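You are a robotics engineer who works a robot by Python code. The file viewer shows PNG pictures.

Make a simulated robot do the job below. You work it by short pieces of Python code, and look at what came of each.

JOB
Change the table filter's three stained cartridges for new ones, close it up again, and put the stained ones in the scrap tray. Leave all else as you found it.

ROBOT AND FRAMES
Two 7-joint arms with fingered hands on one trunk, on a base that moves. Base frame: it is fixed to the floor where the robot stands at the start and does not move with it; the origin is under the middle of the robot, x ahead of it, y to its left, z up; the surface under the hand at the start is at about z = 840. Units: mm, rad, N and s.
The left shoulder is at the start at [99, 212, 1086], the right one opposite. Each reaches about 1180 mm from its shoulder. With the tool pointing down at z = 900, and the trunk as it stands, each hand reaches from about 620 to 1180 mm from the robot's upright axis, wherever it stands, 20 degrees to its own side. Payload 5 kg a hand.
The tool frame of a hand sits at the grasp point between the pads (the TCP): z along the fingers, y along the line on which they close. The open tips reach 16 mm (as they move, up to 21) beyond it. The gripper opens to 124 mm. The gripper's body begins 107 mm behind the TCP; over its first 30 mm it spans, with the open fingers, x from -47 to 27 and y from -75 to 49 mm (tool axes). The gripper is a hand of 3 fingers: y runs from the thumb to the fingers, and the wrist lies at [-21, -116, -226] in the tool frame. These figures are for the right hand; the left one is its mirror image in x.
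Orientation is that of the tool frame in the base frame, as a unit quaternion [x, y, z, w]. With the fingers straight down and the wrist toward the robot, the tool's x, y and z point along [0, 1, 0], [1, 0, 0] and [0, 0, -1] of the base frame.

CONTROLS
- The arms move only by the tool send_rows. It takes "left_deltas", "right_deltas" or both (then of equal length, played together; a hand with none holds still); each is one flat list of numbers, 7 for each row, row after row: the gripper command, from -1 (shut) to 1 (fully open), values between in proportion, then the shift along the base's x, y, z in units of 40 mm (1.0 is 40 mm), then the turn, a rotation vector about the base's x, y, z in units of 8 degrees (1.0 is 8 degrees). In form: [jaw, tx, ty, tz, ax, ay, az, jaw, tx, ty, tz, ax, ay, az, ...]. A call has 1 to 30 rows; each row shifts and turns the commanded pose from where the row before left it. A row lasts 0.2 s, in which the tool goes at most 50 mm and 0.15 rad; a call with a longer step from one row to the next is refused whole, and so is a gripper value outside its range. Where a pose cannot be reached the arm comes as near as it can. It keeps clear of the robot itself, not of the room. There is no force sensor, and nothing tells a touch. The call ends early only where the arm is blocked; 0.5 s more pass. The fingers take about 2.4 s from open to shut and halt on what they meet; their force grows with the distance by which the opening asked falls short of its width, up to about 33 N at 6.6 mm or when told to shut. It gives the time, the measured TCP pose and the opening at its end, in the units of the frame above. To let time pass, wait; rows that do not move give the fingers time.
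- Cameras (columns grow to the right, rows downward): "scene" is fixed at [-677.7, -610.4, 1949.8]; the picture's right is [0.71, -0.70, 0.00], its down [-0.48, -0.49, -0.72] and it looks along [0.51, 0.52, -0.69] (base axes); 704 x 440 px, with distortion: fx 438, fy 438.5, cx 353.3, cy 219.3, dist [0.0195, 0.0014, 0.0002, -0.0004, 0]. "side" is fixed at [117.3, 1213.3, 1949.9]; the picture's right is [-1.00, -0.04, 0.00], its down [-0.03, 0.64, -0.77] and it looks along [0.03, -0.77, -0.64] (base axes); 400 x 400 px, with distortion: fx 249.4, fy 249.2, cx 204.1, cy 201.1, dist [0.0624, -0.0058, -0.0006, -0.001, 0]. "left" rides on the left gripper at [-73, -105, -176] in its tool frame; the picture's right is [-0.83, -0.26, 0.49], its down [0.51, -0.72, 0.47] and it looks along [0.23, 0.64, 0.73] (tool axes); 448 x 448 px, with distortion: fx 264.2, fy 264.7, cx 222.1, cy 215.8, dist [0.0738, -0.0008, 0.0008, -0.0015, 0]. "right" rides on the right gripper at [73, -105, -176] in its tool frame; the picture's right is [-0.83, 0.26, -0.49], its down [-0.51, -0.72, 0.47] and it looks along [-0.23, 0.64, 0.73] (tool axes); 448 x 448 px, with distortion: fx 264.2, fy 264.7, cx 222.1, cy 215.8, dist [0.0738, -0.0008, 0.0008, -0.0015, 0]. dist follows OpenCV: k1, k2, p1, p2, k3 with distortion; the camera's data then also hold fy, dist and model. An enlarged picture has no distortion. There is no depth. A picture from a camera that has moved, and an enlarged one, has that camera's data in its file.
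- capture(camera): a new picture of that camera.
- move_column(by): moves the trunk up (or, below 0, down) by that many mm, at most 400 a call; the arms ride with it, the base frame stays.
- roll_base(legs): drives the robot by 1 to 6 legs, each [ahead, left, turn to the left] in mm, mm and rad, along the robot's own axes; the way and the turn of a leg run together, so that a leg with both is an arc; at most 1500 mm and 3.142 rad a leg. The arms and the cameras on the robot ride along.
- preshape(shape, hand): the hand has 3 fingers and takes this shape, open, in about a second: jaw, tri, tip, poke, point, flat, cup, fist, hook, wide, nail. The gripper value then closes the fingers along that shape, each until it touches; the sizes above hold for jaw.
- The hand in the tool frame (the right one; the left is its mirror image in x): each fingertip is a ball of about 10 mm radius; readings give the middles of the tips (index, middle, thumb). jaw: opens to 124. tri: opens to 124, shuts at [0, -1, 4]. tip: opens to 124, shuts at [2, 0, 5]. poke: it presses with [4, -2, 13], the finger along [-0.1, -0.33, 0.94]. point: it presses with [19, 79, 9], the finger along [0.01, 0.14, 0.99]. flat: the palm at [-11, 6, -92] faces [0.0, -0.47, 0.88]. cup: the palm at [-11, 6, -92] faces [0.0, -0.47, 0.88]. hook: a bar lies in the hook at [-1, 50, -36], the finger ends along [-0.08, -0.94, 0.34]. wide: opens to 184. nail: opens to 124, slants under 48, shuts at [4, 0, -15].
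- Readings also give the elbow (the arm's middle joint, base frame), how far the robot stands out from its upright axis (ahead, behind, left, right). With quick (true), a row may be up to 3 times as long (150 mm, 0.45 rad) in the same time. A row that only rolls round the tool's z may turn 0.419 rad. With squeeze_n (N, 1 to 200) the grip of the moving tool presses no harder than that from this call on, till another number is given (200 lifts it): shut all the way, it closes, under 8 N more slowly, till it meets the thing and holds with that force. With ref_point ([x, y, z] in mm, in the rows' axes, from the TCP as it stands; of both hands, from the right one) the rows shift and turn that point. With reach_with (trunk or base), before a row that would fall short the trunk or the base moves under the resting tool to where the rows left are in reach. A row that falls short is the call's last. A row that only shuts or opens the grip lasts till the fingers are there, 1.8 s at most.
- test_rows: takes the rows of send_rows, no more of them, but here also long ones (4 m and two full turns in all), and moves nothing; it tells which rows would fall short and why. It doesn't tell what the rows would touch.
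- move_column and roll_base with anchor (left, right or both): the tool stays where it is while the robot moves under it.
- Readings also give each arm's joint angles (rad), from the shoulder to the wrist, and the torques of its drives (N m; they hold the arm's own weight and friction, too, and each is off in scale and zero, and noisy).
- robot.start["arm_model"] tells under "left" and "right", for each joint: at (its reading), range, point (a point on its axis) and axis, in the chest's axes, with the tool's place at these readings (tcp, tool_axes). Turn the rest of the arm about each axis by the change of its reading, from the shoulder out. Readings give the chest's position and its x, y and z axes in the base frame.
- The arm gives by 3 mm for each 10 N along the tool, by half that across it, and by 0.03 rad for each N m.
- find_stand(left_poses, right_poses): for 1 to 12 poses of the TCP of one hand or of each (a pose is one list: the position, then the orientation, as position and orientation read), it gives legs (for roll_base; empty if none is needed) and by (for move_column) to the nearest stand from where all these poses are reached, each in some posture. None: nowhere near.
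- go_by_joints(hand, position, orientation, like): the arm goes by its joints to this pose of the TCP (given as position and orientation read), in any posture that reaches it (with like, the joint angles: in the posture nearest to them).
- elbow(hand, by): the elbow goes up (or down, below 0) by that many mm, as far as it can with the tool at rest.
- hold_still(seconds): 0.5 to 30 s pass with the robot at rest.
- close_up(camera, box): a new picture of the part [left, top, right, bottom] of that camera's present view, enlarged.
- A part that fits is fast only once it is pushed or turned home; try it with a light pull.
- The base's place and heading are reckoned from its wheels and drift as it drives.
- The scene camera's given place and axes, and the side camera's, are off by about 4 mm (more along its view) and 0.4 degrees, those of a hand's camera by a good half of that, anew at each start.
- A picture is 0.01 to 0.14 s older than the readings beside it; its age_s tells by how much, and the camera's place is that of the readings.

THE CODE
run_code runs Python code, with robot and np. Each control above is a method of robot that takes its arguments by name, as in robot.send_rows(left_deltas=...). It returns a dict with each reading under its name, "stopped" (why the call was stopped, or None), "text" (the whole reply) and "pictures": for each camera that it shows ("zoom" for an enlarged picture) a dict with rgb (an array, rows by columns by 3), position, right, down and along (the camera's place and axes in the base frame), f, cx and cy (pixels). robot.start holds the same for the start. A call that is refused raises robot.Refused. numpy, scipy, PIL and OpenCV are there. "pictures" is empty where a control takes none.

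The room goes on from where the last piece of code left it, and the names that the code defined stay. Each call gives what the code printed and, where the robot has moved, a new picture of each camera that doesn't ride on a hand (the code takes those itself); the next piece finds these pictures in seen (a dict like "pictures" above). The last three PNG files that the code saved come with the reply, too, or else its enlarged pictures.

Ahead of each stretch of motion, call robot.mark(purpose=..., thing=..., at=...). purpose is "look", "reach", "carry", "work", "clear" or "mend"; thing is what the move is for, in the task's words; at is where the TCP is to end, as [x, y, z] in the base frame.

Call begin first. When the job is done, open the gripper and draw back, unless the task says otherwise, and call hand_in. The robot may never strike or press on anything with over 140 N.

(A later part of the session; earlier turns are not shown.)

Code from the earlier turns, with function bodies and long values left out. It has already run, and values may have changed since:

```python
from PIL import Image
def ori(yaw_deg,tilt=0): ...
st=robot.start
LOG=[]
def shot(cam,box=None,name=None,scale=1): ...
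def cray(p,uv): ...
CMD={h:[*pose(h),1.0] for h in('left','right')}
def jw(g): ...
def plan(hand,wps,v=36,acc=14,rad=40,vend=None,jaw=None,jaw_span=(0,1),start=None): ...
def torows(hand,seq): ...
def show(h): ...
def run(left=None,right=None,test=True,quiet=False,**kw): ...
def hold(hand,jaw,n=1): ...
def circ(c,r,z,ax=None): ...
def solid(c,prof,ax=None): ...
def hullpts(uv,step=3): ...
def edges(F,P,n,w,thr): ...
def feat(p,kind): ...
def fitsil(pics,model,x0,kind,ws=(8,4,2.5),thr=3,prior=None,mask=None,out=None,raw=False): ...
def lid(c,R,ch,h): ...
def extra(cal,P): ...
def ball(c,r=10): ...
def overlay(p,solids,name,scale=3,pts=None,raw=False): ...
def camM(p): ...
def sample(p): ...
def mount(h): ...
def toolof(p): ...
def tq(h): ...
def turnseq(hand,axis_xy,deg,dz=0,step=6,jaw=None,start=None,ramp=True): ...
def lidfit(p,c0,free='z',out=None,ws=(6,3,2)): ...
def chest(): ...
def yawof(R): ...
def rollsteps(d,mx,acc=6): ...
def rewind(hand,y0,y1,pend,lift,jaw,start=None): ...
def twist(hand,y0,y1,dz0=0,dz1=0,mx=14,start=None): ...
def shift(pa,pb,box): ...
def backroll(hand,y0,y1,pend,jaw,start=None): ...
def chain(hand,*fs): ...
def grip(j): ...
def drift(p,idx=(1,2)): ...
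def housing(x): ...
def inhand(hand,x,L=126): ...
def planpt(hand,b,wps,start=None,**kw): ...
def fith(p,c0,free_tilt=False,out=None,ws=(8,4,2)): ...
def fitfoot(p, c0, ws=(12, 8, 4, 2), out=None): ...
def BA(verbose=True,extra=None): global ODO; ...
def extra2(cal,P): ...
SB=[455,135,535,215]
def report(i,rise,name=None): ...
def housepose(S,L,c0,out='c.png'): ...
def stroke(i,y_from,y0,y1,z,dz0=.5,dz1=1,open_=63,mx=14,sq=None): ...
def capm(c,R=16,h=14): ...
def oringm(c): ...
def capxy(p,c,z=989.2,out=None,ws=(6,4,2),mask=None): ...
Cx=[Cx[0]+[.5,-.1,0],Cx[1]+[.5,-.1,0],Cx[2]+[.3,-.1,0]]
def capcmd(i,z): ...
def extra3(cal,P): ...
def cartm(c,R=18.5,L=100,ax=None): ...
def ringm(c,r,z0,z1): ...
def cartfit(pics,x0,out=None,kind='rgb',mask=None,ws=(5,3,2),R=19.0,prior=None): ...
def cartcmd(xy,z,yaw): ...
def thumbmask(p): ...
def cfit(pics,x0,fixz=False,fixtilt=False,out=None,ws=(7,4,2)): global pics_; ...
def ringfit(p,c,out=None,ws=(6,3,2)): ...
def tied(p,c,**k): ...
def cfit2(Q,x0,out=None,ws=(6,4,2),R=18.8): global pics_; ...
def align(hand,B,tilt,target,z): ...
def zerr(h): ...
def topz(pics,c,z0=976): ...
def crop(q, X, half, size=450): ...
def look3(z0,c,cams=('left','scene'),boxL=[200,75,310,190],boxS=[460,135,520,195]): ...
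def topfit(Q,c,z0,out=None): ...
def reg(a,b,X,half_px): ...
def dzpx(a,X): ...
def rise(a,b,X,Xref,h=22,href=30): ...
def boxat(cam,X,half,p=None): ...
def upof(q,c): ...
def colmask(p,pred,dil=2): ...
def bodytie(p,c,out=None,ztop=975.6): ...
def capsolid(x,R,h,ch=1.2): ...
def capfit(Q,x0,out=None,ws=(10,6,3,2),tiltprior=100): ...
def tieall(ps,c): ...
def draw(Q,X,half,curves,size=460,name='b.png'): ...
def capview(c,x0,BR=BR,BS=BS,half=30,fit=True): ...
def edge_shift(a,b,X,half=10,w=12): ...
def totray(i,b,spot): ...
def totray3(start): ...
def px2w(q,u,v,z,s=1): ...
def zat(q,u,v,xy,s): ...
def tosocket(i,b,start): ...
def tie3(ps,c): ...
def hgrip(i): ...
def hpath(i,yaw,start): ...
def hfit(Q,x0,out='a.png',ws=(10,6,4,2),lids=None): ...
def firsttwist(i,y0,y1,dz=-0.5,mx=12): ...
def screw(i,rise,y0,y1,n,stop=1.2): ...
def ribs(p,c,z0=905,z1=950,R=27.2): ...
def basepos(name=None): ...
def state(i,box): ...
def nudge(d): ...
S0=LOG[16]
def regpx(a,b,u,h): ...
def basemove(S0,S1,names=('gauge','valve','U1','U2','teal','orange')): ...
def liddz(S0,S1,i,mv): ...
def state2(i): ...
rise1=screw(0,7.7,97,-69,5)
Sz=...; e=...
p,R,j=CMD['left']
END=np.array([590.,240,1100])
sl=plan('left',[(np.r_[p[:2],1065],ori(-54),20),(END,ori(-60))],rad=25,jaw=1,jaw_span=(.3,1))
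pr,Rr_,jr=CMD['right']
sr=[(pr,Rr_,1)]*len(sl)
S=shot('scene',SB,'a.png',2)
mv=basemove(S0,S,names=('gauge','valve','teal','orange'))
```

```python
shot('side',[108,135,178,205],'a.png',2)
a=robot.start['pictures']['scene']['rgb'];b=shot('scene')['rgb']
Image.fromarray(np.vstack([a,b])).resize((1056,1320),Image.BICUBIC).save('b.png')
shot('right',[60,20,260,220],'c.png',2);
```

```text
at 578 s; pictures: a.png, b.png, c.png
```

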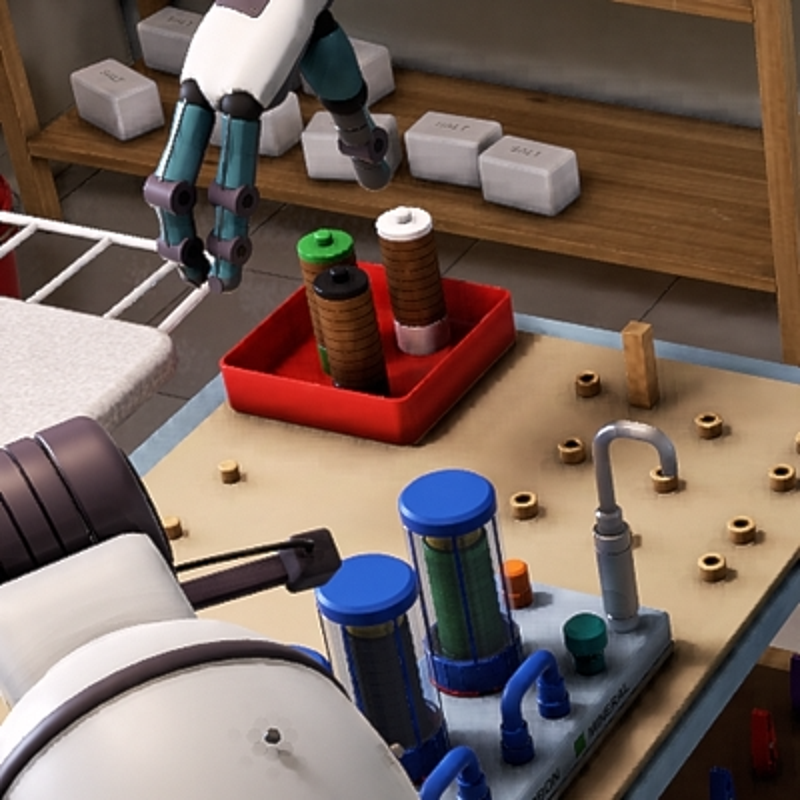

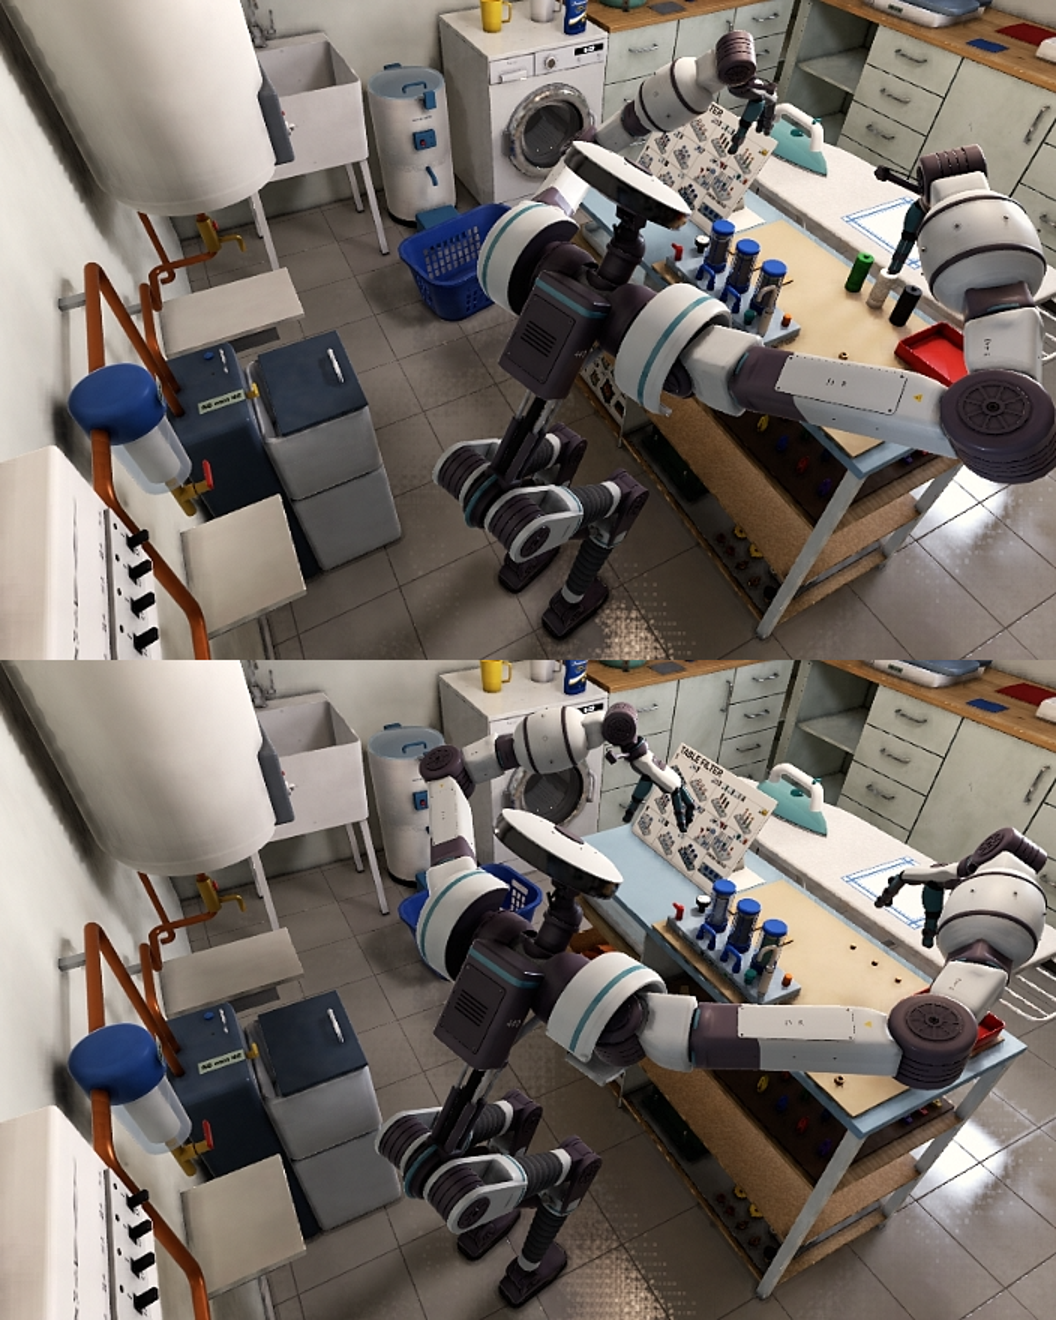

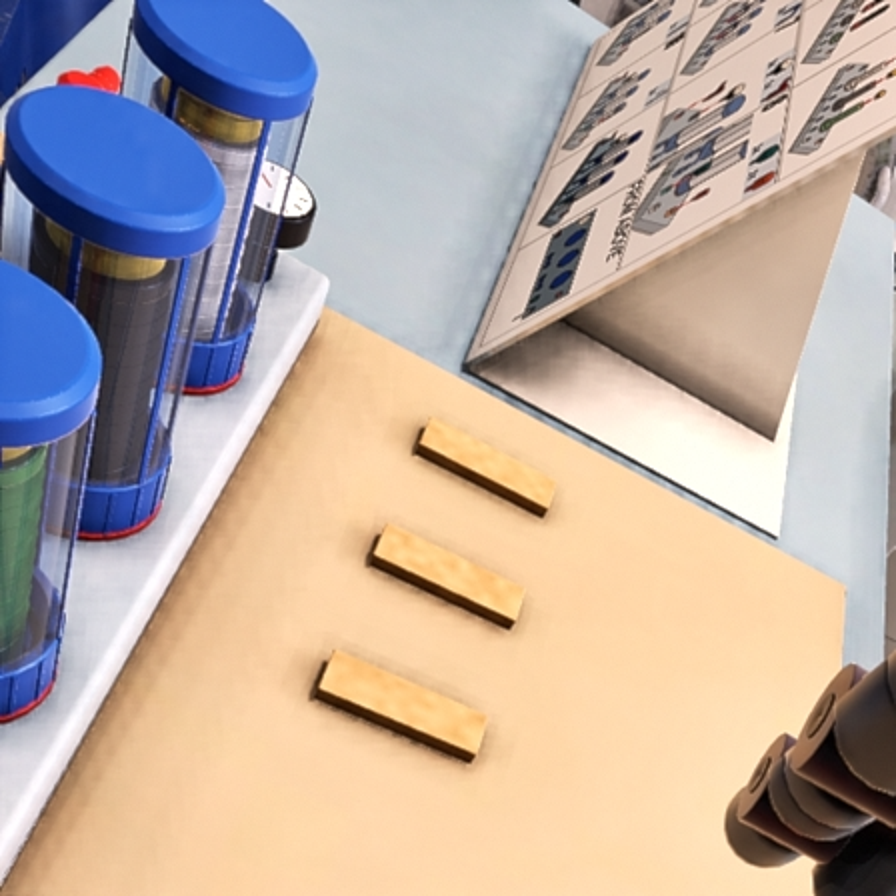

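Request:
hand_in()

```text
Handed in.
```

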